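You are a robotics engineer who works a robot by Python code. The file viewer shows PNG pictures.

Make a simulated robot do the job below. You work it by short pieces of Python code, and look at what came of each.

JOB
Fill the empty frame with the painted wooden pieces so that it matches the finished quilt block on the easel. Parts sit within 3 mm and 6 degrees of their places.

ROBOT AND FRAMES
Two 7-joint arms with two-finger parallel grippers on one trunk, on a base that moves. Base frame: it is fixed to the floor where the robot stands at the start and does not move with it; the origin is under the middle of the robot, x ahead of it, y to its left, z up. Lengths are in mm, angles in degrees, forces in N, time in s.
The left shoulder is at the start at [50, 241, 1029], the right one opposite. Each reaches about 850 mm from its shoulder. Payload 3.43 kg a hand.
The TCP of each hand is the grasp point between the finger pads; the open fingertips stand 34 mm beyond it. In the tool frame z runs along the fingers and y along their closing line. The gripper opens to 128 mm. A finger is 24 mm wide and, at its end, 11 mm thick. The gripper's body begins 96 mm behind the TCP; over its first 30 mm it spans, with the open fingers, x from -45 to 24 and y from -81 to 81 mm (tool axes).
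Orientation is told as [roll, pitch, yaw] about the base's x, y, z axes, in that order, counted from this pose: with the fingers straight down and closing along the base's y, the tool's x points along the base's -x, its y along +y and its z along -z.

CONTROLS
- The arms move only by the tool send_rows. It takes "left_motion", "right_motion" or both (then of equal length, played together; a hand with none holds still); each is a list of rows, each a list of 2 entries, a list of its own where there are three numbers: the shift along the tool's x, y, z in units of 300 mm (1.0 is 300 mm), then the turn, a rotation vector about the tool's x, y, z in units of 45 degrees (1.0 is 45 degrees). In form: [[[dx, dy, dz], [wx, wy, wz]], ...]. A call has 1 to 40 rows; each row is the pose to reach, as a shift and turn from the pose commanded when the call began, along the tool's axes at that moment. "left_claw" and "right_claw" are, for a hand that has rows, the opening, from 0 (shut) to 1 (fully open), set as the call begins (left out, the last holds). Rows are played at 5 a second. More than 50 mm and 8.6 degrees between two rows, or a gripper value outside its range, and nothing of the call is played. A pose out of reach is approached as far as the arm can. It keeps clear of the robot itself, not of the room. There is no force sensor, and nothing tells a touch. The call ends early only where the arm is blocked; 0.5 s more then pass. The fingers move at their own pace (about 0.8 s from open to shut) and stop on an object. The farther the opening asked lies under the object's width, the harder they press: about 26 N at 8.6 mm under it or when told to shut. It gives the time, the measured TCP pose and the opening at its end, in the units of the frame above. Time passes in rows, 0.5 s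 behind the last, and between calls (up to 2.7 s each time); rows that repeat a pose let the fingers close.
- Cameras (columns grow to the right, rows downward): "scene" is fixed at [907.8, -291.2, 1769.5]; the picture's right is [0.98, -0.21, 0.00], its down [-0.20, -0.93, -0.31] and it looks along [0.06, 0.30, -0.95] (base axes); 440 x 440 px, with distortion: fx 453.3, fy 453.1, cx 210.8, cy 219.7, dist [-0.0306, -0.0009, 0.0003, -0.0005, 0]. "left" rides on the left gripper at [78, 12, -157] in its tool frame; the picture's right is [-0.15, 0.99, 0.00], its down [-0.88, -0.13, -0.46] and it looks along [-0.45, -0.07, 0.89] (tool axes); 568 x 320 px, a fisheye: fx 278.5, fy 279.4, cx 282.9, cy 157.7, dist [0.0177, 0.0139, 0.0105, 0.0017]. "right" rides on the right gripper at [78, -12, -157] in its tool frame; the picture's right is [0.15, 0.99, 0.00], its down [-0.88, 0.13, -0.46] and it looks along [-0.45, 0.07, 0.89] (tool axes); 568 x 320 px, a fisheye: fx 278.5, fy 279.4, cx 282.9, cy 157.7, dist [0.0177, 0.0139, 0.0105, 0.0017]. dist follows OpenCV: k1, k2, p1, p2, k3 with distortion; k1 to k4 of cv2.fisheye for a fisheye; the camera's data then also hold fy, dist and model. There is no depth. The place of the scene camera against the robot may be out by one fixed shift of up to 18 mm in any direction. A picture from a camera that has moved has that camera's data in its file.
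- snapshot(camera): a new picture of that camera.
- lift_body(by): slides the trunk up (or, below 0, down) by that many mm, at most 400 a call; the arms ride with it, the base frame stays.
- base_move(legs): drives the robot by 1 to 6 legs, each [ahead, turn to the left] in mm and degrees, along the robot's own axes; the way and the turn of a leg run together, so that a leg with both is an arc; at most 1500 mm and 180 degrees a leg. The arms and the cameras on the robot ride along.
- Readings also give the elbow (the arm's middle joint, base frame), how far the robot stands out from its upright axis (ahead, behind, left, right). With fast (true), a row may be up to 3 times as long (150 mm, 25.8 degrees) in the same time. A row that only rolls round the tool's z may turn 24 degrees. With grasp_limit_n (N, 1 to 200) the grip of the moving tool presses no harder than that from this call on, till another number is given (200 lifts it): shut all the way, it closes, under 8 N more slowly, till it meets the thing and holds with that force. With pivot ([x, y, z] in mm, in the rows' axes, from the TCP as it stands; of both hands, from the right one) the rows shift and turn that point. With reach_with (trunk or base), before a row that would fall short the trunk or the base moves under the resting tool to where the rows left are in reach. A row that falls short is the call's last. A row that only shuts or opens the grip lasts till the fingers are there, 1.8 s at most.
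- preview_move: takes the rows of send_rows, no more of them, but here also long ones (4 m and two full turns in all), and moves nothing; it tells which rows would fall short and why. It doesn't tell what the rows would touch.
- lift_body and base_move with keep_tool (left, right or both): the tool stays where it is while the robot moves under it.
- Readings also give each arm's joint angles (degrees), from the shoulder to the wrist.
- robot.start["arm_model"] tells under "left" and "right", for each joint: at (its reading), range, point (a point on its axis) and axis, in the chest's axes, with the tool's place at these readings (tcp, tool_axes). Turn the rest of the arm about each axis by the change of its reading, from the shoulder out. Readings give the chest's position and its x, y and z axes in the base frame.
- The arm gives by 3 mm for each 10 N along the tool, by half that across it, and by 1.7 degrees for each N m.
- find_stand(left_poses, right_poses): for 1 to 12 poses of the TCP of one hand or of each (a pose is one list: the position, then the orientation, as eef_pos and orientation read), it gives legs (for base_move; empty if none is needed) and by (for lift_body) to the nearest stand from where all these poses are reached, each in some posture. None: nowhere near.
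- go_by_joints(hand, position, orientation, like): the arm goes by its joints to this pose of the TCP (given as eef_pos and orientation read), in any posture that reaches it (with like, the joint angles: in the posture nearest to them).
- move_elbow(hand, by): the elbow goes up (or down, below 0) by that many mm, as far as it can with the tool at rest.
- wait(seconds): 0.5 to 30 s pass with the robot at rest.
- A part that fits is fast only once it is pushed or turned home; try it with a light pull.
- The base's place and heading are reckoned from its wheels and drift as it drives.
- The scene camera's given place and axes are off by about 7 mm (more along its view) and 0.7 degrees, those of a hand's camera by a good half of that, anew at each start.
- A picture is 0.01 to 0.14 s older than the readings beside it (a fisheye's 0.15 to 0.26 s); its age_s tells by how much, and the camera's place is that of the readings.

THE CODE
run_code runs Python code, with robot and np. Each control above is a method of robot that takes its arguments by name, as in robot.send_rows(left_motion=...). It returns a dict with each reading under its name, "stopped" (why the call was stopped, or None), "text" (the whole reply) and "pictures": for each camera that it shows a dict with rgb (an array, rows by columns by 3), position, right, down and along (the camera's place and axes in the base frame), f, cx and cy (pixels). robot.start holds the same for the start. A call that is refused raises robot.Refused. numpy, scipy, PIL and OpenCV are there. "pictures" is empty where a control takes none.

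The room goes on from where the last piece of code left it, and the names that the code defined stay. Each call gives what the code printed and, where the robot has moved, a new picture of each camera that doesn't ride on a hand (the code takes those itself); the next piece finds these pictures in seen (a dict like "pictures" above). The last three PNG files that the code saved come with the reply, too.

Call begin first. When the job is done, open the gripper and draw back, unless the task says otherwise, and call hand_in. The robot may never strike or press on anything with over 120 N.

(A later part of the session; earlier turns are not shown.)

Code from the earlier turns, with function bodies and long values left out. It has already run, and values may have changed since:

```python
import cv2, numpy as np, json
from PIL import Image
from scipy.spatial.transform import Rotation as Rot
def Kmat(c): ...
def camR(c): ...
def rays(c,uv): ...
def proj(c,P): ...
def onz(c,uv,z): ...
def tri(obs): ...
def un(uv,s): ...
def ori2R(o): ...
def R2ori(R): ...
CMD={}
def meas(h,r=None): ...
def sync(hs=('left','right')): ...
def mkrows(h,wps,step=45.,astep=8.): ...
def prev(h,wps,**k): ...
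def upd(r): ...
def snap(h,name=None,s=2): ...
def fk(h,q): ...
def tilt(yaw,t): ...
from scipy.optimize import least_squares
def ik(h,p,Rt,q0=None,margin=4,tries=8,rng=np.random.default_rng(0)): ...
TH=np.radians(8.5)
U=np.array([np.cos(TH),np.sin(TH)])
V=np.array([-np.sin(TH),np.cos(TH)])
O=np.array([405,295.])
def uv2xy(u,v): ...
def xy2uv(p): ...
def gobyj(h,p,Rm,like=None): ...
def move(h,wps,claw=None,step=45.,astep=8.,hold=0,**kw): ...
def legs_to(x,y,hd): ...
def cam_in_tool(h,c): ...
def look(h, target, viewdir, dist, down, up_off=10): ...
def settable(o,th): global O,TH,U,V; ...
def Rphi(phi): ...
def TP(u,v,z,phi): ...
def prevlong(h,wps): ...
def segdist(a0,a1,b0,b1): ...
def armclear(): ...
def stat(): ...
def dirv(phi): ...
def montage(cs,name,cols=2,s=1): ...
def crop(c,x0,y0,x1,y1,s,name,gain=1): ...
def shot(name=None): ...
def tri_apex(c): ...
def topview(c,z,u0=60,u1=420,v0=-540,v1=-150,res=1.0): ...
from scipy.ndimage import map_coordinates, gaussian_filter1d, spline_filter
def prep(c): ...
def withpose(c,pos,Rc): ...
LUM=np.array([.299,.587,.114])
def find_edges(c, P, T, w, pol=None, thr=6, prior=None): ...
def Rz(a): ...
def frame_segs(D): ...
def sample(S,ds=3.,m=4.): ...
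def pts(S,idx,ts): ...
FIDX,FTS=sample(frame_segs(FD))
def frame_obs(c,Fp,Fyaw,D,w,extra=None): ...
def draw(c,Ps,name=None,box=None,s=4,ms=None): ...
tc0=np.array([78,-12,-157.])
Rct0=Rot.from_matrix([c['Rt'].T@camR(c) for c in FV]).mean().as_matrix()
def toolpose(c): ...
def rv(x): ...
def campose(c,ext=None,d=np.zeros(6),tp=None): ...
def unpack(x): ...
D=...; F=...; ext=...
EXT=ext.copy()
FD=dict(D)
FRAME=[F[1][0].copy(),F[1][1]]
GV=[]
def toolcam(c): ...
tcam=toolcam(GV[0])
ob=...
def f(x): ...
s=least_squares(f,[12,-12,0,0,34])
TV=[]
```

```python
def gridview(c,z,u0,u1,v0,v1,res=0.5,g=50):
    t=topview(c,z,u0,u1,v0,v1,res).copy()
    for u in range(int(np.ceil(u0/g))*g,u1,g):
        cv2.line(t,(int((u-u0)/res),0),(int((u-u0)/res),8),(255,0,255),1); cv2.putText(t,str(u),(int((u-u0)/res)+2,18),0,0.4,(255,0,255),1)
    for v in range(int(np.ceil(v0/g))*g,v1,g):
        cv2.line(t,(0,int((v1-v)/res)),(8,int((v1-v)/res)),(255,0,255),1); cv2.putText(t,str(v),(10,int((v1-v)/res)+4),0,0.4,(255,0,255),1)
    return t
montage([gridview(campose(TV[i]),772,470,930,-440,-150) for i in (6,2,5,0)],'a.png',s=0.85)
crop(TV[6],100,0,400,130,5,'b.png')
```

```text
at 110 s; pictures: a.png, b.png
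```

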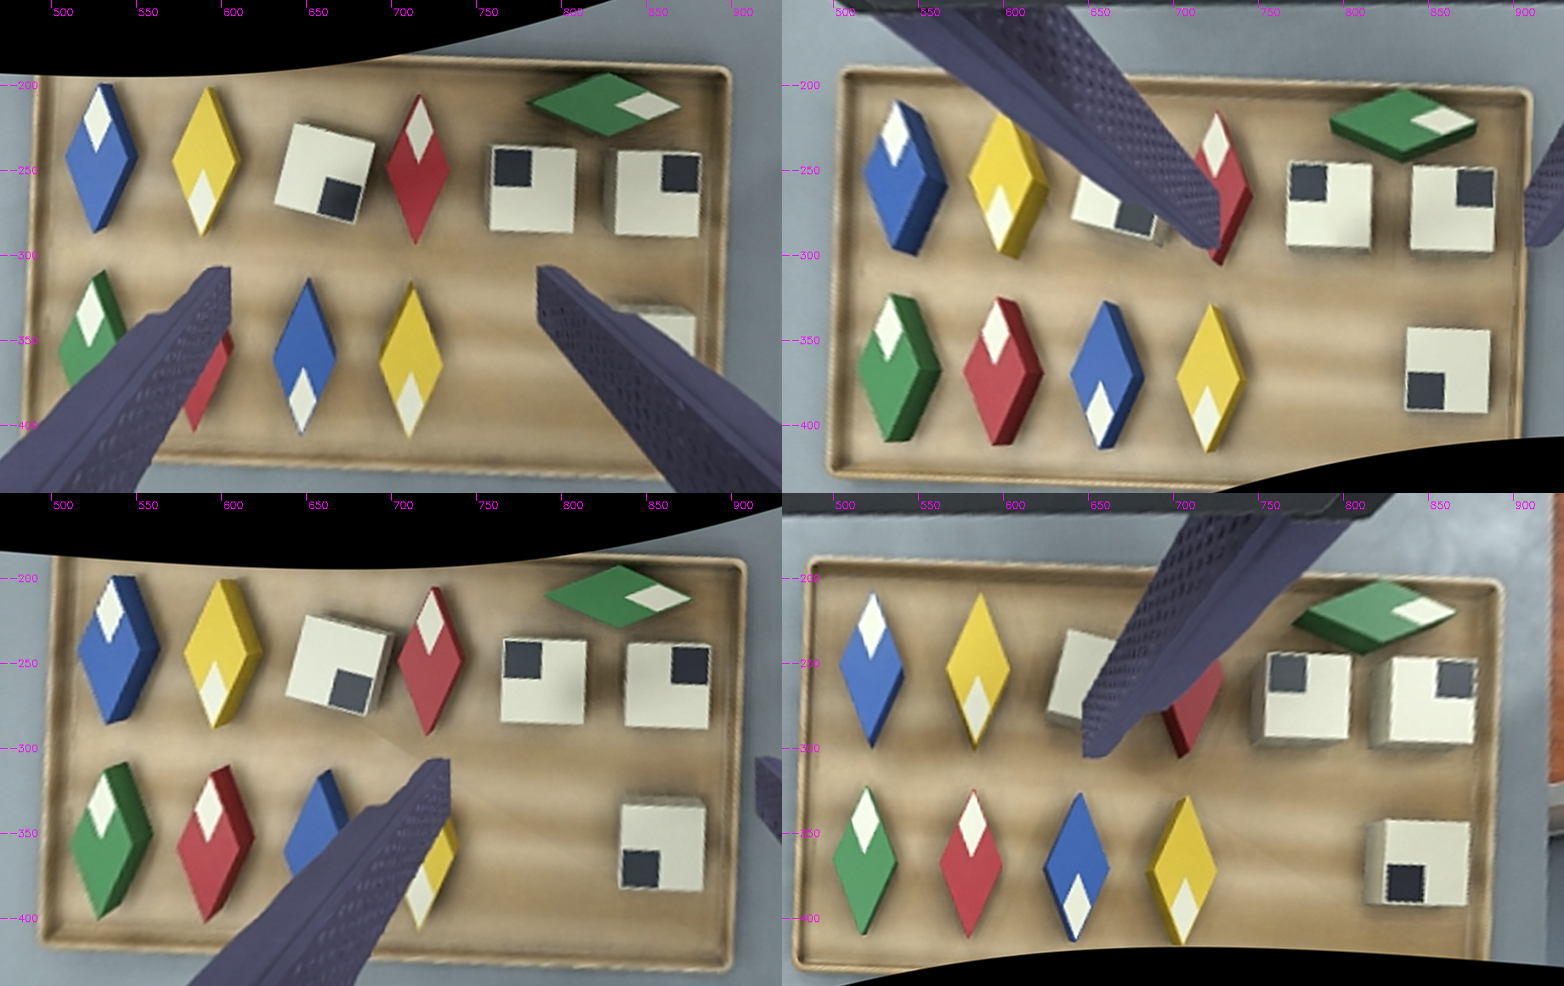

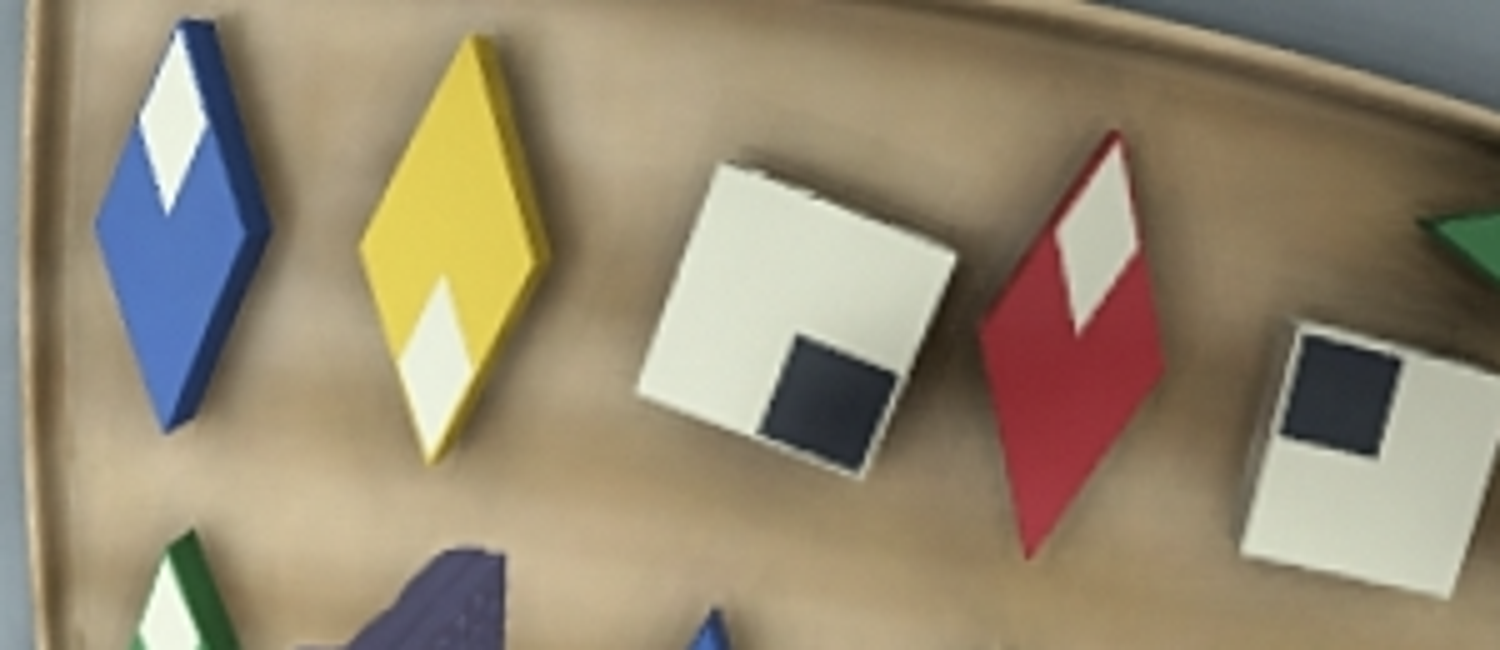

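```python
PD=dict(w=35.3,s=50.5,t=16.,rm=0.42,ri=1.0,sm=22.,si=1.2)
c225,s225=np.cos(np.radians(22.5)),np.sin(np.radians(22.5))
def outline(kind,D,inset=0):
    if kind=='r':
        w=D['w']-2*inset; Lh=w/2/s225; Sh=w/2/c225
    else: Lh=Sh=(D['s']-2*inset)/np.sqrt(2)
    return np.array([[Lh,0,0],[0,Sh,0],[-Lh,0,0],[0,-Sh,0.]])
def piece_segs(kind,D):
    Q=outline(kind,D); S=[]
    for i in range(4):
        S.append((Q[i],Q[(i+1)%4],'top',i)); S.append((Q[i]-[0,0,D['t']],Q[(i+1)%4]-[0,0,D['t']],'bot',i))
    if kind=='r':
        tip=Q[0]-[D['ri']/s225,0,0]; f=D['rm']
    else:
        tip=Q[0]-[D['si']*np.sqrt(2),0,0]; f=D['sm']/D['s']
    M=tip+(Q-Q[0])*f
    for i in range(4): S.append((M[i],M[(i+1)%4],'mark' if i in(1,2) else 'marko',i))
    return S
PS={k:sample(piece_segs(k,PD),ds=2.,m=3.5) for k in 'rs'}
def piece_obs(c,kind,p,Rp,D,w,extra=None,usebot=True):
    S=piece_segs(kind,D); idx,ts=PS[kind]; P,T=pts(S,idx,ts)
    kd=np.array([S[i][2] for i in idx]); ed=np.array([S[i][3] for i in idx])
    Pw=P@Rp.T+p; Tw=T@Rp.T
    # signed width (px) of the side face
    top=P.copy(); top[:,2]=0; bot=top-[0,0,D['t']]
    a=proj(c,top@Rp.T+p); b=proj(c,bot@Rp.T+p); t=proj(c,top@Rp.T+p+0.5*Tw)-a; t/=np.linalg.norm(t,axis=1,keepdims=True)
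    n=np.c_[-t[:,1],t[:,0]]*-1*-1
    out=np.c_[T[:,1],-T[:,0],0*T[:,0]]; no=proj(c,(top+0.5*out)@Rp.T+p)-a; n*=np.sign((n*no).sum(1))[:,None]
    sw=((b-a)*n).sum(1)
    Q0=outline(kind,D)[0]; mlen=(D['rm']*D['w']/np.sin(np.pi/4)+D['ri']*3 if kind=='r' else D['sm']+D['si'])+1.5
    nearmark=(np.linalg.norm(top-Q0,axis=1)<mlen)
    use=(kd=='mark')|((kd=='top')&~nearmark&((sw<0.2)|(sw>2.5)))|((kd=='bot')&(sw>3)&usebot)
    pol=np.where(kd=='mark',-1 if kind=='r' else 1,0); pol=np.where((kd=='top')&(sw>2.5),-1,pol)
    m,n,st,ok=find_edges(c,Pw,Tw,w,pol,thr=4)
    ok&=use
    if extra is not None: ok&=extra(Pw)
    return np.nonzero(ok)[0],m[ok],n[ok],st[ok]
PC={'B1':['r',523,-241,89],'Y1':['r',587,-243,-91],'S1':['s',660,-250,-58],'R1':['r',717,-248,89],'G1':['r',833,-209,-1],'S2':['s',787,-259,134],'S3':['s',861,-261,44],'S4':['s',861,-360,-136],
    'Y2':['r',713,-367,-91],'B2':['r',648,-365,-91],'R2':['r',583,-363,89],'G2':['r',519,-362,89]}
names=list(PC)
zt=758
for i in (0,2,6):
    c=campose(TV[i]); Ps=[]
    for k,(kind,u,v,a) in PC.items():
        P,_=pts(piece_segs(kind,PD),*PS[kind]); Ps.append((P@Rz(a+np.degrees(TH)).T+np.r_[uv2xy(u,v),zt],(0,255,255)))
    draw(c,Ps,{0:'a.png',2:'b.png',6:'c.png'}[i],box=(20,0,550,220),s=3)
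```

```text
at 110 s; pictures: a.png, b.png, c.png
```

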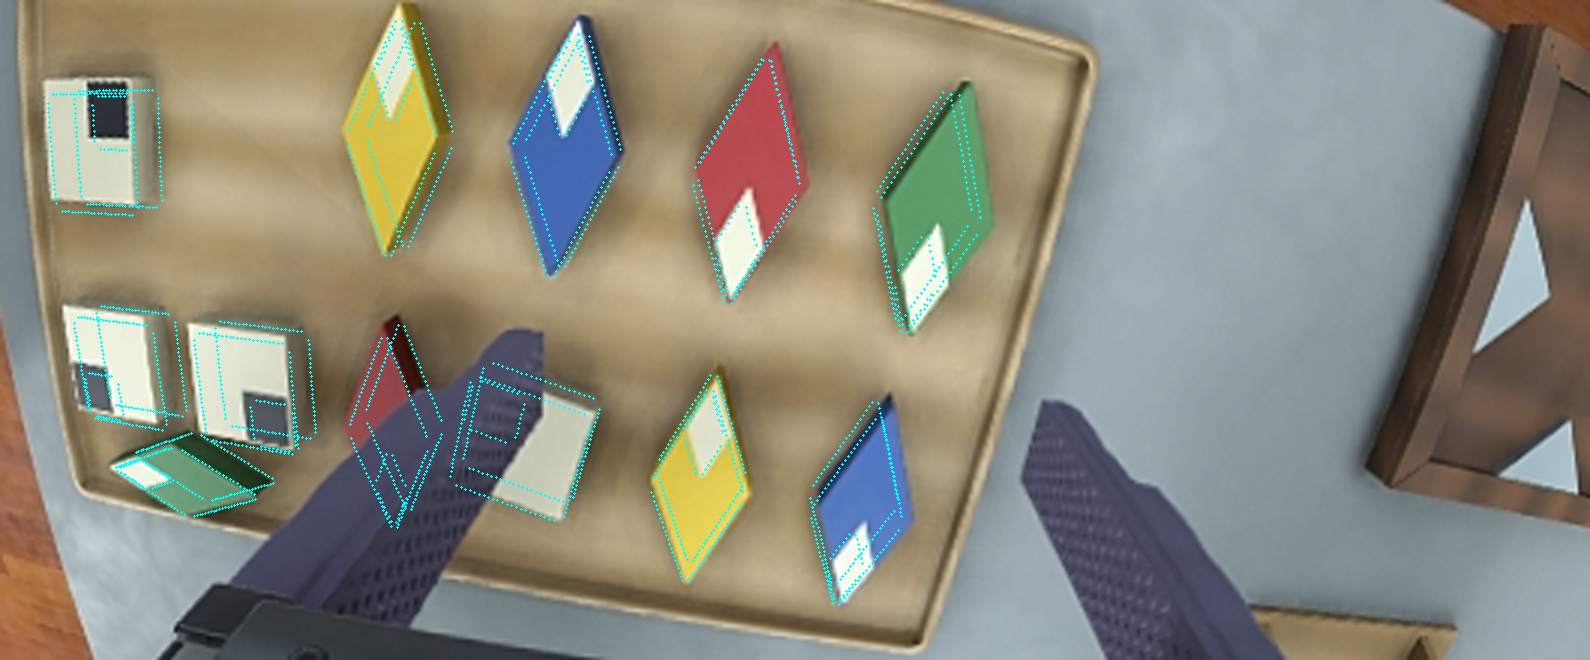

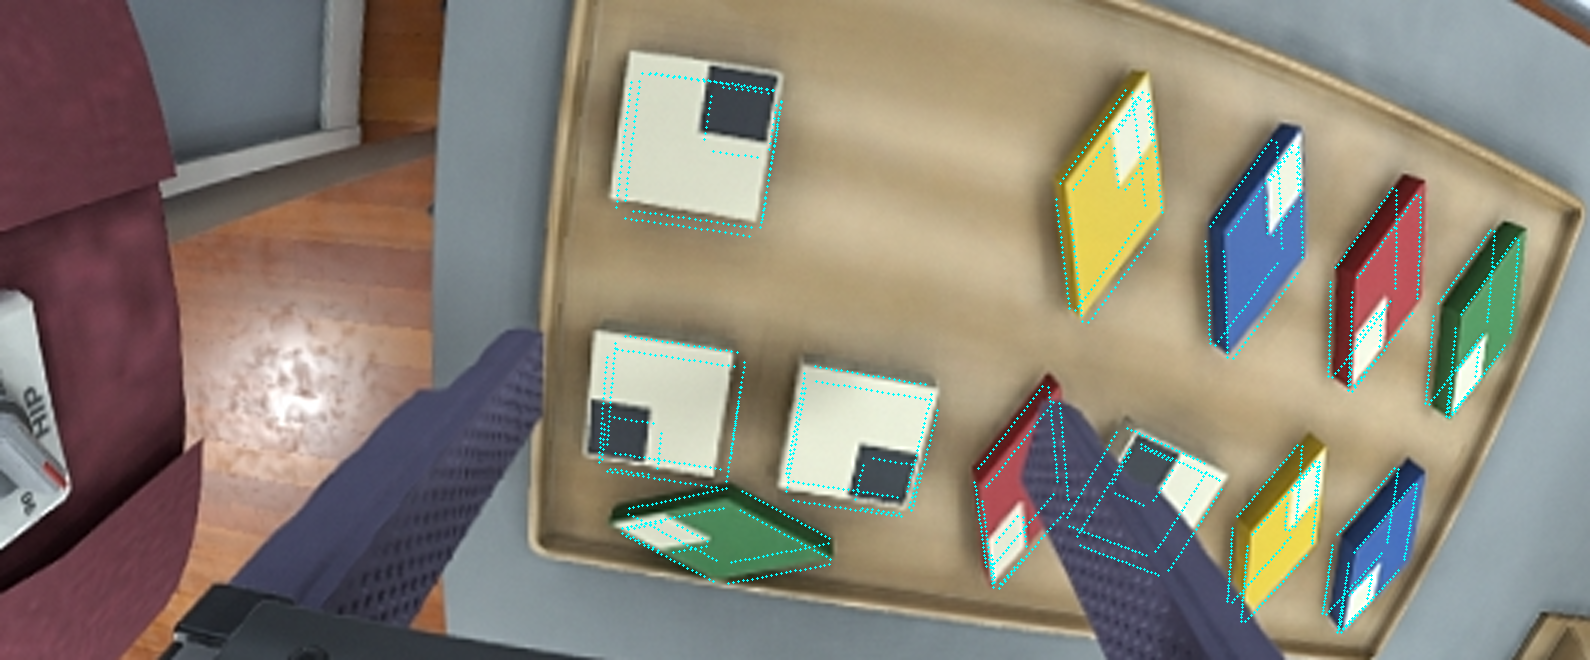

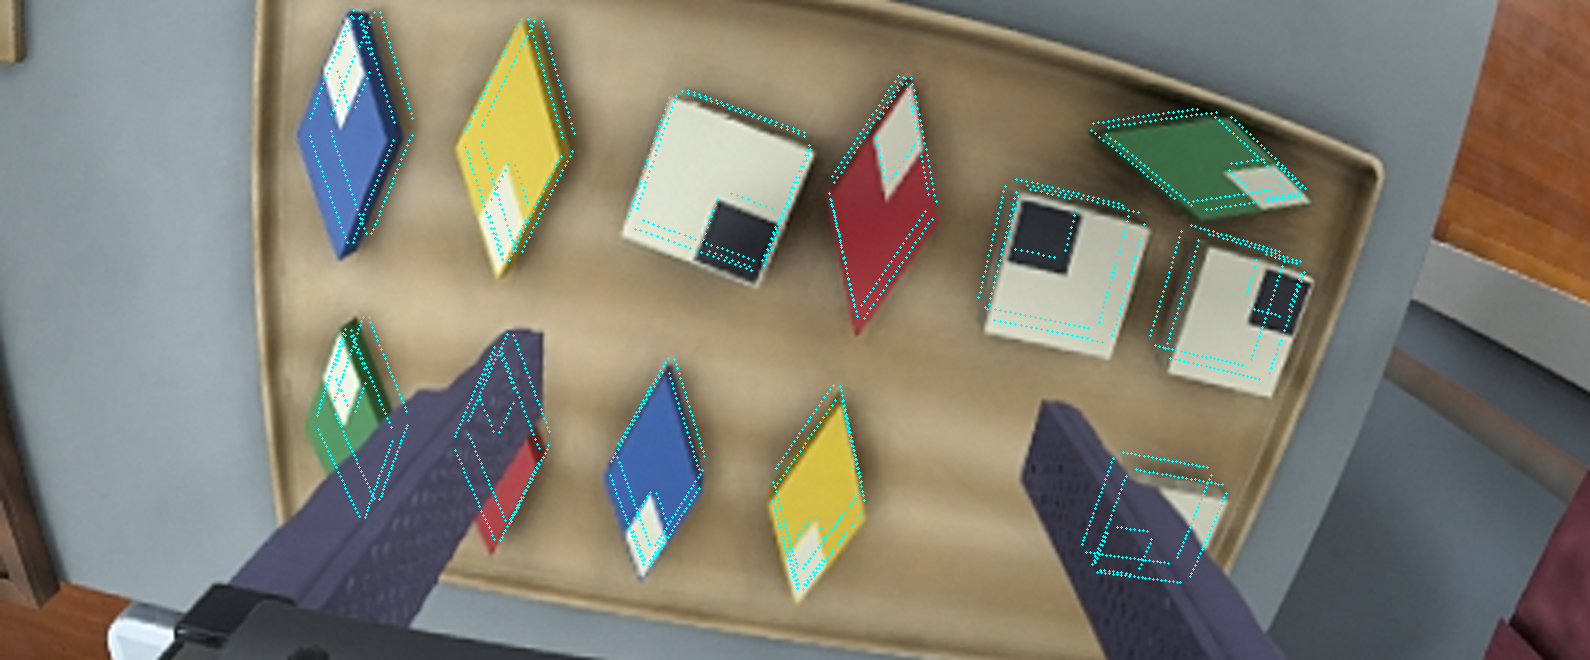

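```python
def markcen(kind,D):
    S=[s for s in piece_segs(kind,D) if s[2].startswith('mark')]; return np.mean([s[0] for s in S],0)
def blob(c,kind,uv,rad=14):
    prep(c); im=cv2.GaussianBlur(c['rgb'].astype(float),(0,0),0.7)
    if kind=='r': m=(im[...,2]>0.72*im.max(2))&(im[...,0]>0.8*im.max(2))&(im.max(2)>150)
    else: m=(im.max(2)<105)&(im[...,2]>im[...,0])&(c['mask']==0)
    m=cv2.morphologyEx(m.astype(np.uint8),cv2.MORPH_OPEN,np.ones((3,3),np.uint8))
    n,lab,st,ce=cv2.connectedComponentsWithStats(m)
    dm=cv2.dilate(c['mask'],np.ones((3,3),np.uint8))
    best=None
    for i in range(1,n):
        d=np.linalg.norm(ce[i]-uv)
        if d<rad and 40<st[i,4]<1100 and not (dm[lab==i].any()) and (best is None or d<best[0]): best=(d,ce[i])
    return None if best is None else best[1]
for k,(kind,u,v,a) in PC.items():
    mc=Rz(a+np.degrees(TH))@markcen(kind,PD); P=mc+np.r_[uv2xy(u,v),765]; ob=[]
    for c in TV:
        cc=campose(c); b=blob(cc,kind,proj(cc,P)[0])
        if b is not None: ob.append((cc,b))
    p,e=tri(ob); print(k,xy2uv(p-mc),p[2].round(1),np.round(e,1)); PC[k][1:3]=xy2uv(p-mc)
```

```text
B1 [ 524.57 -242.61] 773.5 [3.7 4.7]
Y1 [ 583.74 -247.95] 761.6 [1.3 4.8 2.5 1.8 1.2]
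S1 [ 659.31 -253.96] 757.0 [1.6 1.5 0.2 0.6 0.6]
R1 [ 718.21 -250.72] 757.3 [1.2 1.7 0.6 0.4]
G1 [ 834.85 -211.38] 758.2 [1.  0.4 0.6 0.4 0.3 0.5]
S2 [ 788.92 -263.22] 757.9 [0.9 0.8 0.6 1.2 0.2 0.6 0.7]
S3 [ 866.32 -266.98] 757.3 [0.7 0.2 0.3 0.6 0.2 0.4]
S4 [ 862.49 -366.29] 758.0 [0.7 0.7 0.2 0.1 0.5 0.4]
Y2 [ 713.45 -372.07] 758.9 [0.7 1.1 0.7 1.  0.8]
B2 [ 645.12 -370.28] 769.0 [1.1 5.5 4. ]
R2 [ 581.28 -365.97] 758.7 [0.7 0.3 0.8]
Traceback (most recent call last):
  File "code37", line 21, in <module>
    p,e=tri(ob); print(k,xy2uv(p-mc),p[2].round(1),np.round(e,1)); PC[k][1:3]=xy2uv(p-mc)
        ~~~^^^^
  File "code2", line 36, in tri
    p=np.linalg.solve(A,b)
numpy.linalg.LinAlgError: Singular matrix
at 110 s; pictures: none, as the robot has not moved
```

```python
PC['B1'][1:3]=[519,-246];PC['Y1'][1:3]=[583,-248];PC['B2'][1:3]=[647,-369];PC['G2'][1:3]=[516,-364]
pk=['w','s','t','rm','ri','sm','si']
views=TV; TPs=[toolpose(c) for c in views]
x=np.r_[[PD[k] for k in pk],758,np.ravel([np.r_[uv2xy(*PC[k][1:3]),PC[k][3]+np.degrees(TH)] for k in names]),np.zeros(6*len(views))]
def unpack(x):
    D=dict(zip(pk,x[:7])); return D,x[7],x[8:44].reshape(12,3),x[44:].reshape(-1,6)
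for w in (4,2.5,1.5,1.2):
    D,zt,pp,dd=unpack(x)
    obs=[[piece_obs(campose(c,None,dd[i],TPs[i]),PC[k][0],np.r_[pp[j,:2],zt],Rz(pp[j,2]),D,w) for j,k in enumerate(names)] for i,c in enumerate(views)]
    def raw(x):
        D,zt,pp,dd=unpack(x); Pk={k:pts(piece_segs(k,D),*PS[k])[0] for k in 'rs'}
        Pw=[Pk[PC[k][0]]@Rz(pp[j,2]).T+np.r_[pp[j,:2],zt] for j,k in enumerate(names)]; out=[]
        for i,c in enumerate(views):
            P=np.concatenate([Pw[j][obs[i][j][0]] for j in range(12)]); m=np.concatenate([o[1] for o in obs[i]]); n=np.concatenate([o[2] for o in obs[i]])
            out.append(((proj(campose(c,None,dd[i],TPs[i]),P)-m)*n).sum(1))
        return out
    def res(x):
        D,zt,pp,dd=unpack(x); e=np.concatenate(raw(x)); sg=0.2*w
        return np.r_[np.sign(e)*np.sqrt(np.log1p((e/sg)**2))*sg/0.5,(dd/np.array([.6,.6,.6,.12,.12,.12])).ravel(),(D['ri']-1)/.3,(D['si']-1)/.3]
    s=least_squares(res,x,max_nfev=12,x_scale='jac'); x=s.x
    D,zt,pp,dd=unpack(x); print(w,s.cost,{k:round(v,2) for k,v in D.items()},zt,[np.median(np.abs(e)).round(2) for e in raw(x)])
print(dd); print(np.sqrt(np.diag(np.linalg.inv(s.jac.T@s.jac)))[:11])
for j,k in enumerate(names): print(k,xy2uv(pp[j,:2]),(pp[j,2]-np.degrees(TH)).round(1))
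for i,nm in ((0,'a.png'),(2,'b.png')):
    c=campose(TV[i],None,dd[i]); Ps=[]
    for j,k in enumerate(names):
        P,_=pts(piece_segs(PC[k][0],D),*PS[PC[k][0]]); Ps.append((P[obs[i][j][0]]@Rz(pp[j,2]).T+np.r_[pp[j,:2],zt],(255,0,255)))
    draw(c,Ps,nm,box=(20,0,550,220),s=3)
```

```text
4 2774.708233119678 {'w': np.float64(36.18), 's': np.float64(51.57), 't': np.float64(14.5), 'rm': np.float64(0.44), 'ri': np.float64(1.01), 'sm': np.float64(23.25), 'si': np.float64(0.99)} 757.7247146978983 [np.float64(0.11), np.float64(0.09), np.float64(0.1), np.float64(0.12), np.float64(0.11), np.float64(0.1), np.float64(0.1), np.float64(0.11)]
2.5 457.08887998196735 {'w': np.float64(36.23), 's': np.float64(51.6), 't': np.float64(14.53), 'rm': np.float64(0.44), 'ri': np.float64(1.0), 'sm': np.float64(23.25), 'si': np.float64(1.0)} 757.6362099842263 [np.float64(0.11), np.float64(0.08), np.float64(0.09), np.float64(0.11), np.float64(0.09), np.float64(0.09), np.float64(0.08), np.float64(0.1)]
1.5 302.4614893060075 {'w': np.float64(36.24), 's': np.float64(51.6), 't': np.float64(14.52), 'rm': np.float64(0.44), 'ri': np.float64(1.0), 'sm': np.float64(23.25), 'si': np.float64(1.0)} 757.6340709553954 [np.float64(0.11), np.float64(0.08), np.float64(0.09), np.float64(0.1), np.float64(0.09), np.float64(0.09), np.float64(0.08), np.float64(0.1)]
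1.2 257.22162770233916 {'w': np.float64(36.23), 's': np.float64(51.6), 't': np.float64(14.53), 'rm': np.float64(0.44), 'ri': np.float64(1.0), 'sm': np.float64(23.25), 'si': np.float64(1.0)} 757.6366471370869 [np.float64(0.11), np.float64(0.08), np.float64(0.09), np.float64(0.1), np.float64(0.09), np.float64(0.09), np.float64(0.08), np.float64(0.09)]
[[-0.27 -0.59 -0.45 -0.15  0.06  0.01]
 [-1.13  0.4   1.09 -0.05  0.12 -0.04]
 [-0.28  0.07  0.76 -0.08  0.05 -0.05]
 [ 0.05  0.53  0.67 -0.02 -0.04 -0.03]
 [ 0.28 -0.87 -1.04 -0.06 -0.17 -0.02]
 [ 0.61 -0.2   0.11  0.17  0.11  0.03]
 [ 0.05  0.48 -0.7   0.09 -0.01  0.02]
 [ 0.7   0.18 -0.44  0.12 -0.03  0.03]]
[0.06 0.09 0.06 0.01 0.3  0.31 0.3  0.49 0.4  0.28 0.11]
B1 [ 518.83 -244.04] 87.9
Y1 [ 585.19 -246.36] -92.0
S1 [ 659.85 -253.54] -59.5
R1 [ 717.76 -250.92] 87.9
G1 [ 835.27 -210.91] -1.3
S2 [ 788.72 -263.36] 133.1
S3 [ 866.04 -266.05] 42.9
S4 [ 862.44 -366.44] -136.9
Y2 [ 713.52 -371.34] -92.1
B2 [ 647.21 -369.16] -92.1
R2 [ 580.9  -366.81] 87.9
G2 [ 514.59 -364.53] 88.0
at 110 s; pictures: a.png, b.png
```

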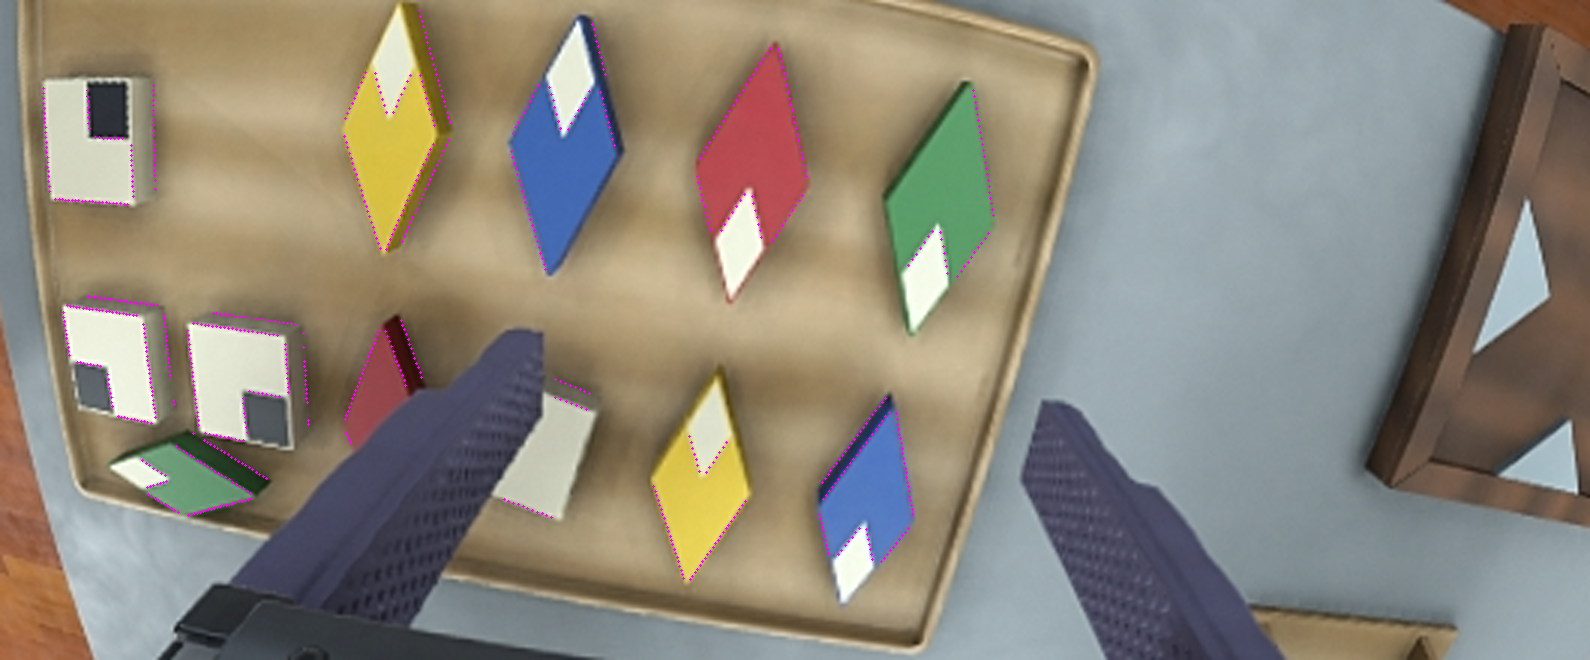

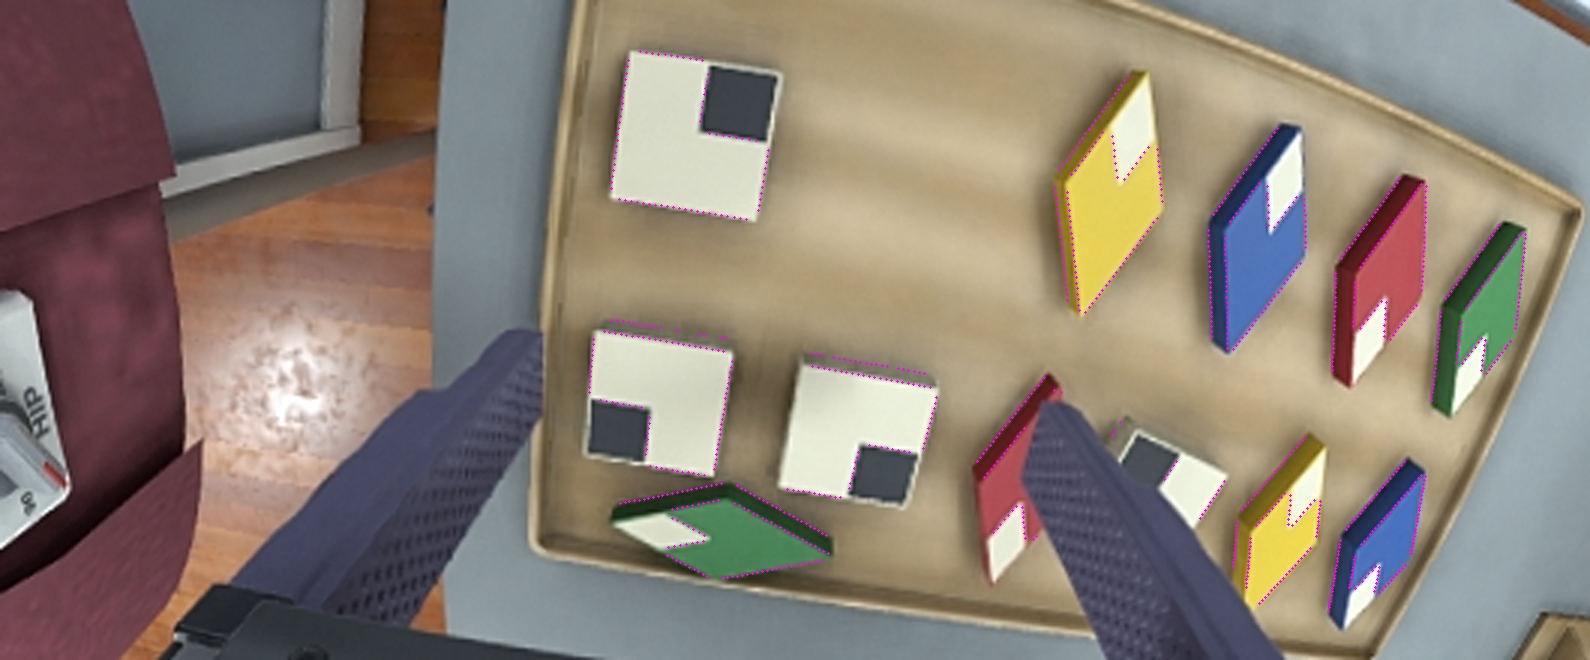

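```python
PD=dict(D); ZT=zt; TD=dd.copy()
PP={k:[PC[k][0],np.r_[pp[j,:2],zt],pp[j,2]] for j,k in enumerate(names)}
TVc=[campose(c,None,TD[i]) for i,c in enumerate(TV)]
def zoomat(c,P,r=22,s=8):
    u=proj(c,P)[0]; x0,y0=int(round(u[0]))-r,int(round(u[1]))-r
    im=cv2.copyMakeBorder(c['rgb'],60,60,60,60,cv2.BORDER_CONSTANT)[y0+60:y0+60+2*r,x0+60:x0+60+2*r]
    im=cv2.resize(np.clip(im*1.2,0,255).astype(np.uint8),None,fx=s,fy=s,interpolation=cv2.INTER_CUBIC); return im,(x0,y0)
# tray rim: sweep the height, compare top views across the far short wall
def prof(c,z,us,vs):
    UU,VV=np.meshgrid(us,vs); P=np.c_[O+UU.reshape(-1,1)*U+VV.reshape(-1,1)*V,np.full(UU.size,z)]
    uv=proj(c,P); return map_coordinates(c['rgb']@LUM,[uv[:,1],uv[:,0]],order=1).reshape(UU.shape).mean(0)
import matplotlib; matplotlib.use('Agg'); import matplotlib.pyplot as plt
fig,ax=plt.subplots(3,1,figsize=(12,11))
us=np.arange(880,930,.25)
for i in (1,2,3,5): ax[0].plot(us,prof(TVc[i],750,us,np.arange(-335,-315,1.)),label=str(xy2uv(TVc[i]['position'])))
us=np.arange(460,500,.25)
for i in (0,1,2,5,7): ax[1].plot(us,prof(TVc[i],750,us,np.arange(-315,-295,1.)),label=str(xy2uv(TVc[i]['position'])))
us=np.arange(60,330,.25)
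for i in (0,1,7): ax[2].plot(us,prof(TVc[i],FRAME[0][2],us,np.arange(-335,-320,1.)),label=str(xy2uv(TVc[i]['position']))+str(TVc[i]['position'][2].round()))
ax[2].set_xlim(250,330)
for a in ax:a.legend();a.grid()
fig.savefig('a.png',dpi=90); plt.close(fig)
```

```text
Traceback (most recent call last):
  File "code39", line 13, in <module>
    import matplotlib; matplotlib.use('Agg'); import matplotlib.pyplot as plt
    ^^^^^^^^^^^^^^^^^
ModuleNotFoundError: No module named 'matplotlib'
at 110 s; pictures: none, as the robot has not moved
```

```python
def plot(xs,ys,labels=None,W=1200,H=330,ylim=(0,255),dx=5):
    im=np.full((H,W,3),255,np.uint8); cols=[(255,0,0),(0,150,0),(0,0,255),(200,120,0),(150,0,150),(0,150,150),(0,0,0)]
    X=lambda x:((np.array(x)-xs[0])/(xs[-1]-xs[0])*(W-1)).astype(int); Y=lambda y:(H-1-(np.array(y)-ylim[0])/(ylim[1]-ylim[0])*(H-1)).astype(int)
    for x in np.arange(np.ceil(xs[0]/dx)*dx,xs[-1],dx):
        cv2.line(im,(int(X(x)),0),(int(X(x)),H),(220,220,220)); cv2.putText(im,'%g'%x,(int(X(x))+2,H-4),0,.4,(0,0,0))
    for i,y in enumerate(ys):
        cv2.polylines(im,[np.c_[X(xs),Y(y)]],False,cols[i%7],1,cv2.LINE_AA)
        if labels: cv2.putText(im,labels[i],(5,15+15*i),0,.45,cols[i%7])
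    return im
lab=lambda c:str(xy2uv(c['position']).round())+str(c['position'][2].round())
ims=[]
us=np.arange(880,930,.25); I=(1,2,3,5); ims.append(plot(us,[prof(TVc[i],750,us,np.arange(-335,-315,1.)) for i in I],[lab(TVc[i]) for i in I]))
us=np.arange(460,500,.25); I=(0,1,2,5,7); ims.append(plot(us,[prof(TVc[i],750,us,np.arange(-315,-295,1.)) for i in I],[lab(TVc[i]) for i in I]))
us=np.arange(250,330,.25); I=(0,1,7); ims.append(plot(us,[prof(TVc[i],FRAME[0][2],us,np.arange(-345,-325,1.)) for i in I],[lab(TVc[i]) for i in I]))
Image.fromarray(np.vstack(ims)).save('a.png')
crop(TV[0],460,0,568,200,6,'b.png',1.5)
```

```text
at 110 s; pictures: a.png, b.png
```

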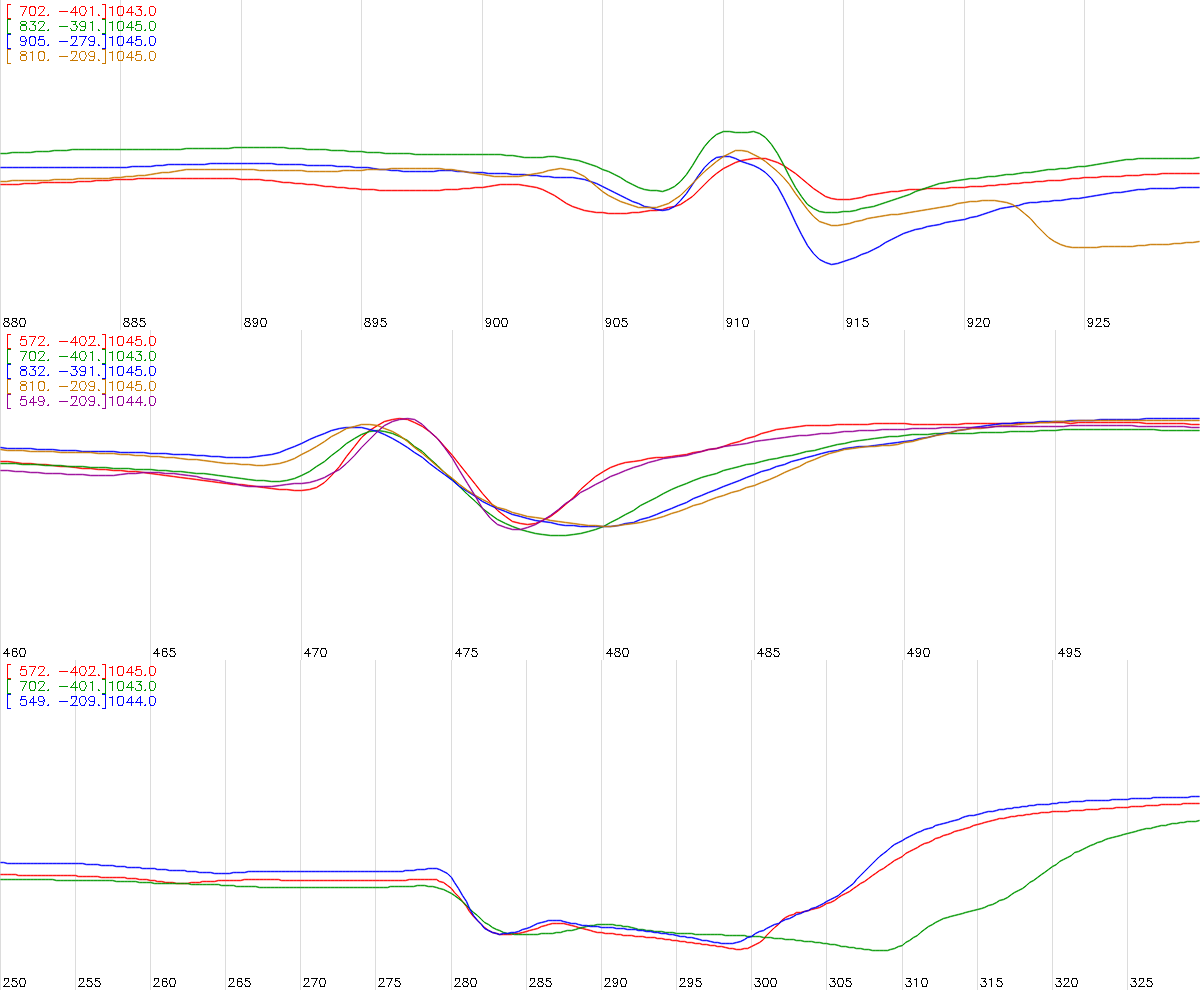

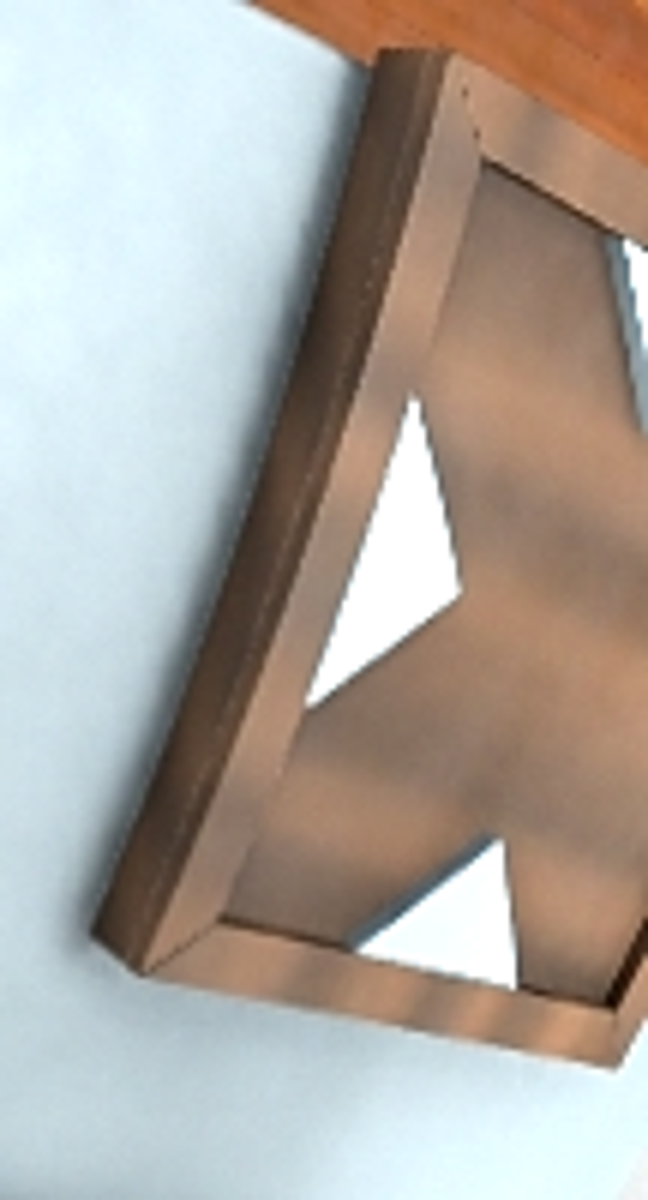

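```python
ZTAB=741.; DEP=6.
def poly_world(kind,p,Rp,inset=0): return outline(kind,PD,inset)@Rp.T+p
def inside(poly,XY,margin):
    ok=np.ones(len(XY),bool)
    for i in range(len(poly)):
        a,b=poly[i,:2],poly[(i+1)%len(poly),:2]; t=(b-a)/np.linalg.norm(b-a)
        ok&=((XY-a)@np.array([t[1],-t[0]]))<margin
    return ok
def visible(Pw,cam,prisms,margin=1.5):
    vis=np.ones(len(Pw),bool)
    for poly,zb,zt in prisms:
        for f in np.linspace(0,1,6):
            z=np.maximum(Pw[:,2],zb); z=z+(zt-z)*f
            XY=Pw[:,:2]+(cam[:2]-Pw[:,:2])*((z-Pw[:,2])/(cam[2]-Pw[:,2]))[:,None]
            vis&=~(inside(poly,XY,margin)&(Pw[:,2]<zt+3.))
    return vis
FP0=pts(frame_segs(FD),FIDX,FTS)[0]
PK0={k:pts(piece_segs(k,PD),*PS[k])[0] for k in 'rs'}
def locate(c,objs,ws=(4,2,1.3),dprior=(1.,1.,1.,.15,.15,.15),tp=None,d0=None,show=None,box=None,adj=1.5):
    """objs: name -> dict(kind,p,R,sig(6),held). held poses are in the tool frame."""
    tp=tp or toolpose(c); nm=list(objs); x=np.zeros(6+6*len(nm))
    if d0 is not None: x[:6]=d0
    sig=np.concatenate([dprior]+[objs[k]['sig'] for k in nm]); free=np.nonzero(sig>0)[0]
    def poses(x):
        pt,Rt=tp[0]+x[:3],rv(x[3:6])@tp[1]; out=[]
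        for j,k in enumerate(nm):
            o=objs[k]; e=x[6+6*j:12+6*j]; p,Rp=o['p']+e[:3],rv(e[3:])@o['R']
            out.append((pt+Rt@p,Rt@Rp,p,Rp) if o.get('held') else (p,Rp,p,Rp))
        return pt,Rt,out
    for w in ws:
        cc=campose(c,None,x[:6],tp); pt,Rt,po=poses(x)
        pr={k:(poly_world(objs[k]['kind'],*po[j][:2]),po[j][0][2]-PD['t'],po[j][0][2]) for j,k in enumerate(nm) if objs[k]['kind']!='F'}
        obs=[]
        for j,k in enumerate(nm):
            others=[v for kk,v in pr.items() if kk!=k]
            ex=lambda Pw:visible(Pw,cc['position'],others,adj)
            if objs[k]['kind']=='F': o=frame_obs(cc,po[j][0],np.degrees(np.arctan2(po[j][1][1,0],po[j][1][0,0])),FD,w,lambda Pw:visible(Pw,cc['position'],others,2.0))
            else: o=piece_obs(cc,objs[k]['kind'],po[j][0],po[j][1],PD,w,ex,usebot=objs[k].get('bot',True))
            obs.append(o)
        Ploc=[(FP0 if objs[k]['kind']=='F' else PK0[objs[k]['kind']])[obs[j][0]] for j,k in enumerate(nm)]
        m=np.concatenate([o[1] for o in obs]); n=np.concatenate([o[2] for o in obs])
        def raw(x):
            pt,Rt,po=poses(x); P=np.concatenate([Ploc[j]@po[j][1].T+po[j][0] for j in range(len(nm))])
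            return ((proj(campose(c,None,x[:6],tp),P)-m)*n).sum(1),P
        def res(y):
            xx=x.copy(); xx[free]=y; e=raw(xx)[0]; sg=0.22*w
            return np.r_[np.sign(e)*np.sqrt(np.log1p((e/sg)**2))*sg/0.4,y/sig[free]]
        s=least_squares(res,x[free],max_nfev=12,x_scale=sig[free].clip(0.1,1)); x[free]=s.x
    pt,Rt,po=poses(x); e,P=raw(x); sd=np.zeros_like(x); sd[free]=np.sqrt(np.diag(np.linalg.inv(s.jac.T@s.jac)))
    cnt=np.cumsum([0]+[len(a) for a in Ploc])
    out=dict(tcp=pt,Rt=Rt,d=x[:6].copy(),sd=sd[:6],med=float(np.median(np.abs(e))),n=len(e),cam=campose(c,None,x[:6],tp),o={})
    for j,k in enumerate(nm):
        ee=e[cnt[j]:cnt[j+1]]
        out['o'][k]=dict(p=po[j][0],R=po[j][1],pl=po[j][2],Rl=po[j][3],e=x[6+6*j:12+6*j].copy(),sd=sd[6+6*j:12+6*j],n=len(ee),med=float(np.median(np.abs(ee))) if len(ee) else 9,inl=float((np.abs(ee)<.5).mean()) if len(ee) else 0)
    if show: draw(out['cam'],[(P,(255,0,255))],show,box=box or (130,0,450,240))
    return out
def yawof(Rm): return np.degrees(np.arctan2(Rm[1,0],Rm[0,0]))
def wrap(a): return (a+180)%360-180
def trayobjs(target=None,skip=()):
    return {k:dict(kind=v[0],p=v[1],R=Rz(v[2]),sig=np.array([2,2,0,0,0,2.]) if k==target else np.array([.25,.25,0,0,0,.3])) for k,v in PP.items() if k not in skip}
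def Rcam(psi): return Rz(psi)@np.diag([1.,-1,-1])   # tool x (camera side) toward world angle psi
def nudge(dp=(0,0,0),dR=None,claw=None,hold=2,**kw):
    p,Rm=CMD['right']; return move('right',[(p+np.array(dp,float),Rm if dR is None else dR@Rm)],claw=claw,hold=hold,**kw)
def cur_psi(): return yawof(CMD['right'][1])
print(cur_psi(),np.round(Rcam(cur_psi())-CMD['right'][1],3))
k='S4'; psi=PP[k][2]+135; print(psi-np.degrees(TH))
TIP=34.
wp=[TP(700,-300,870,45),(np.r_[PP[k][1][:2],870],Rcam(psi))]
move('right',wp,claw=62/128); stat()
move('right',[(np.r_[PP[k][1][:2],ZT+TIP+25],Rcam(psi))],hold=3); stat()
c=shot(); Lc=locate(c,trayobjs(k),show='a.png'); print(Lc['d'],Lc['sd'],Lc['med'],Lc['n'],Lc['o'][k], Lc['tcp']-CMD['right'][0])
```

```text
100.69999999999999 [[0. 0. 0.]
 [0. 0. 0.]
 [0. 0. 0.]]
-1.8667315142388468
uvz [ 862.48 -367.2 ] 871.5 ori [-0.1, 0.0, -171.4] err [ 0.18 -0.74  1.5 ] gap 62.4 q [81.6, 25.3, -74.0, 34.9, -104.5, 90.8, -30.9] elbow z 1108.7 clear [267, 289] chest [1009.6, 707.5, 1144.9] [1008.4, 711.1, -30.4]
uvz [ 862.59 -368.24] 818.4 ori [0.2, 0.0, -171.2] err [ 0.48 -1.74  1.76] gap 62.4 q [77.2, 23.2, -74.6, 30.7, -104.8, 85.0, -32.9] elbow z 1085.9 clear [264, 285] chest [1009.5, 707.5, 1144.9] [1008.4, 711.1, -30.4]
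[ 1.57  0.46  0.18  0.1  -0.02 -0.05] [0.32 0.25 0.3  0.11 0.12 0.11] 0.0958699550201841 409 {'p': array([1387.71,   99.  ,  757.64]), 'R': array([[-0.59,  0.81,  0.  ],
       [-0.81, -0.59,  0.  ],
       [ 0.  ,  0.  ,  1.  ]]), 'pl': array([1387.71,   99.  ,  757.64]), 'Rl': array([[-0.59,  0.81,  0.  ],
       [-0.81, -0.59,  0.  ],
       [ 0.  ,  0.  ,  1.  ]]), 'e': array([-0.01, -0.14,  0.  ,  0.  ,  0.  , -0.09]), 'sd': array([0.27, 0.22, 0.  , 0.  , 0.  , 0.21]), 'n': 104, 'med': 0.13697962266790892, 'inl': 1.0} [ 1.04 -0.59  1.63]
at 114 s; pictures: scene, a.png
```

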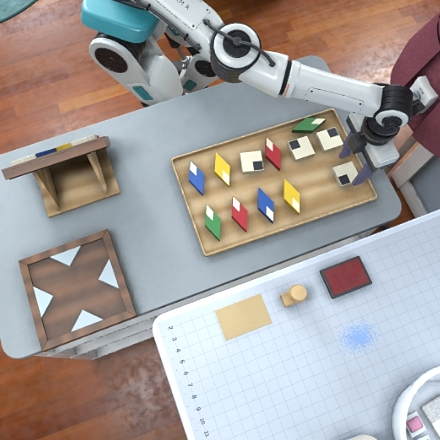

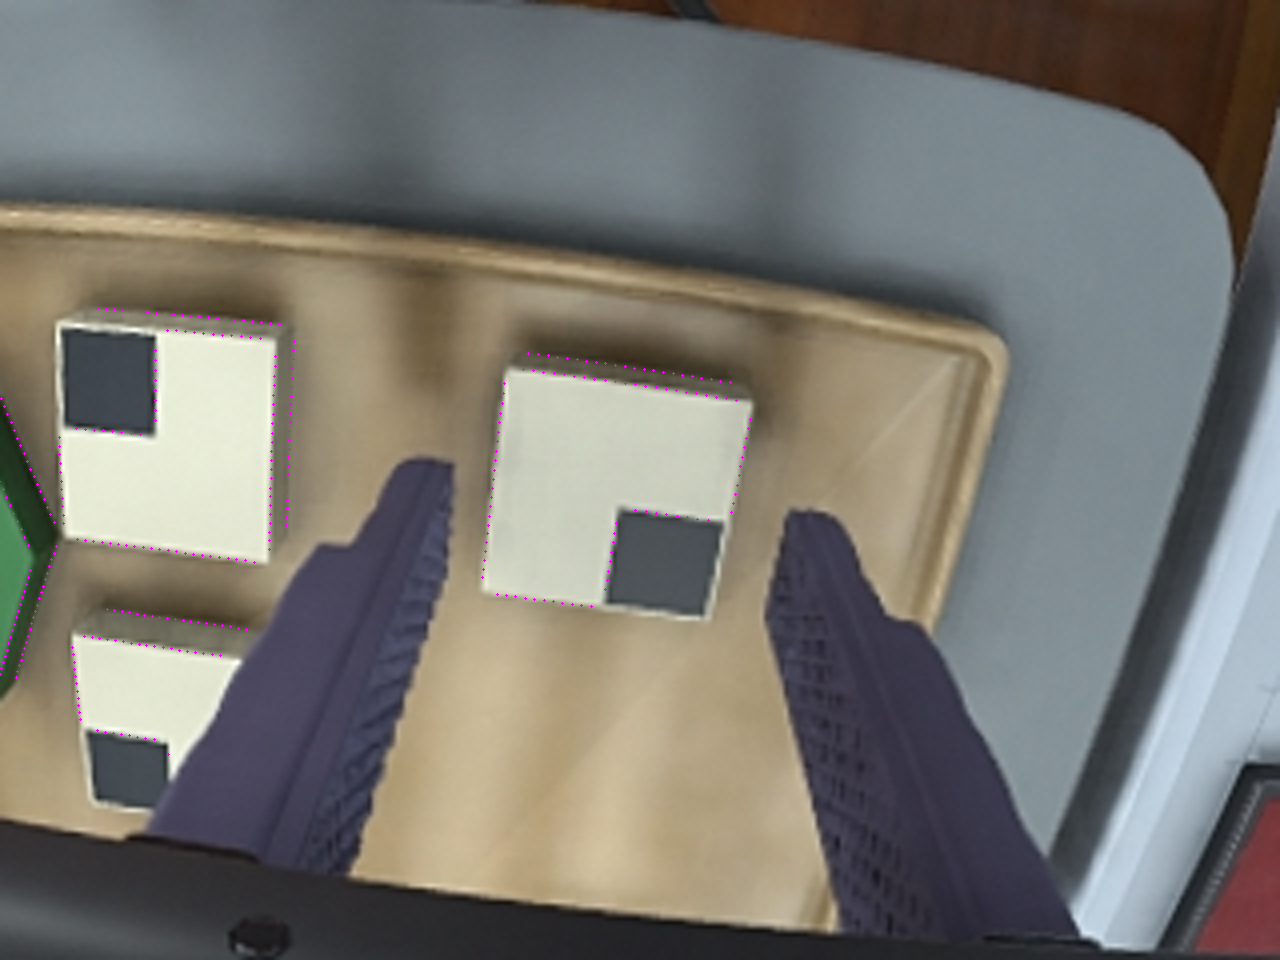

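```python
def goto_true(Lc,p,Rm,claw=None,hold=2,step=20.,**kw):
    dR=Rm@Lc['Rt'].T
    pc,Rc=CMD['right']
    return move('right',[(pc+(p-Lc['tcp']),dR@Rc)],claw=claw,hold=hold,step=step,**kw)
def rep(Lc,p=None,Rm=None):
    s='med %.2f n %d sd %s'%(Lc['med'],Lc['n'],Lc['sd'][:3])
    if p is not None: s+=' err %s rot %s'%(Lc['tcp']-p,np.degrees(Rot.from_matrix(Lc['Rt']@Rm.T).as_rotvec()))
    print(s)
po=Lc['o'][k]; psi=yawof(po['R'])+135; tgt=po['p']+[0,0,TIP-6]
goto_true(Lc,tgt+[0,0,9],Rcam(psi)); c=shot(); Lc=locate(c,trayobjs(k)); rep(Lc,tgt+[0,0,9],Rcam(psi))
goto_true(Lc,tgt,Rcam(psi)); c=shot(); Lc=locate(c,trayobjs(k),show='a.png'); rep(Lc,tgt,Rcam(psi))
r=nudge(claw=0,hold=7,grasp_limit_n=14); print(r['right_finger_gap'])
c=shot(); L2=locate(c,trayobjs(k),show='b.png'); rep(L2,tgt,Rcam(psi)); print(L2['o'][k]['e'])
```

```text
med 0.11 n 409 sd [0.3  0.22 0.27] err [ 0.3  -0.58 -0.66] rot [ 0.01 -0.09  0.  ]
med 0.12 n 400 sd [0.29 0.22 0.25] err [-0.5   1.15  0.08] rot [-0.04 -0.08  0.  ]
50.9
med 0.11 n 381 sd [0.29 0.21 0.28] err [-0.55  0.85  0.08] rot [-0.06 -0.09 -0.03]
[-0.06  1.07  0.    0.    0.    0.08]
at 118 s; pictures: scene, a.png, b.png
```

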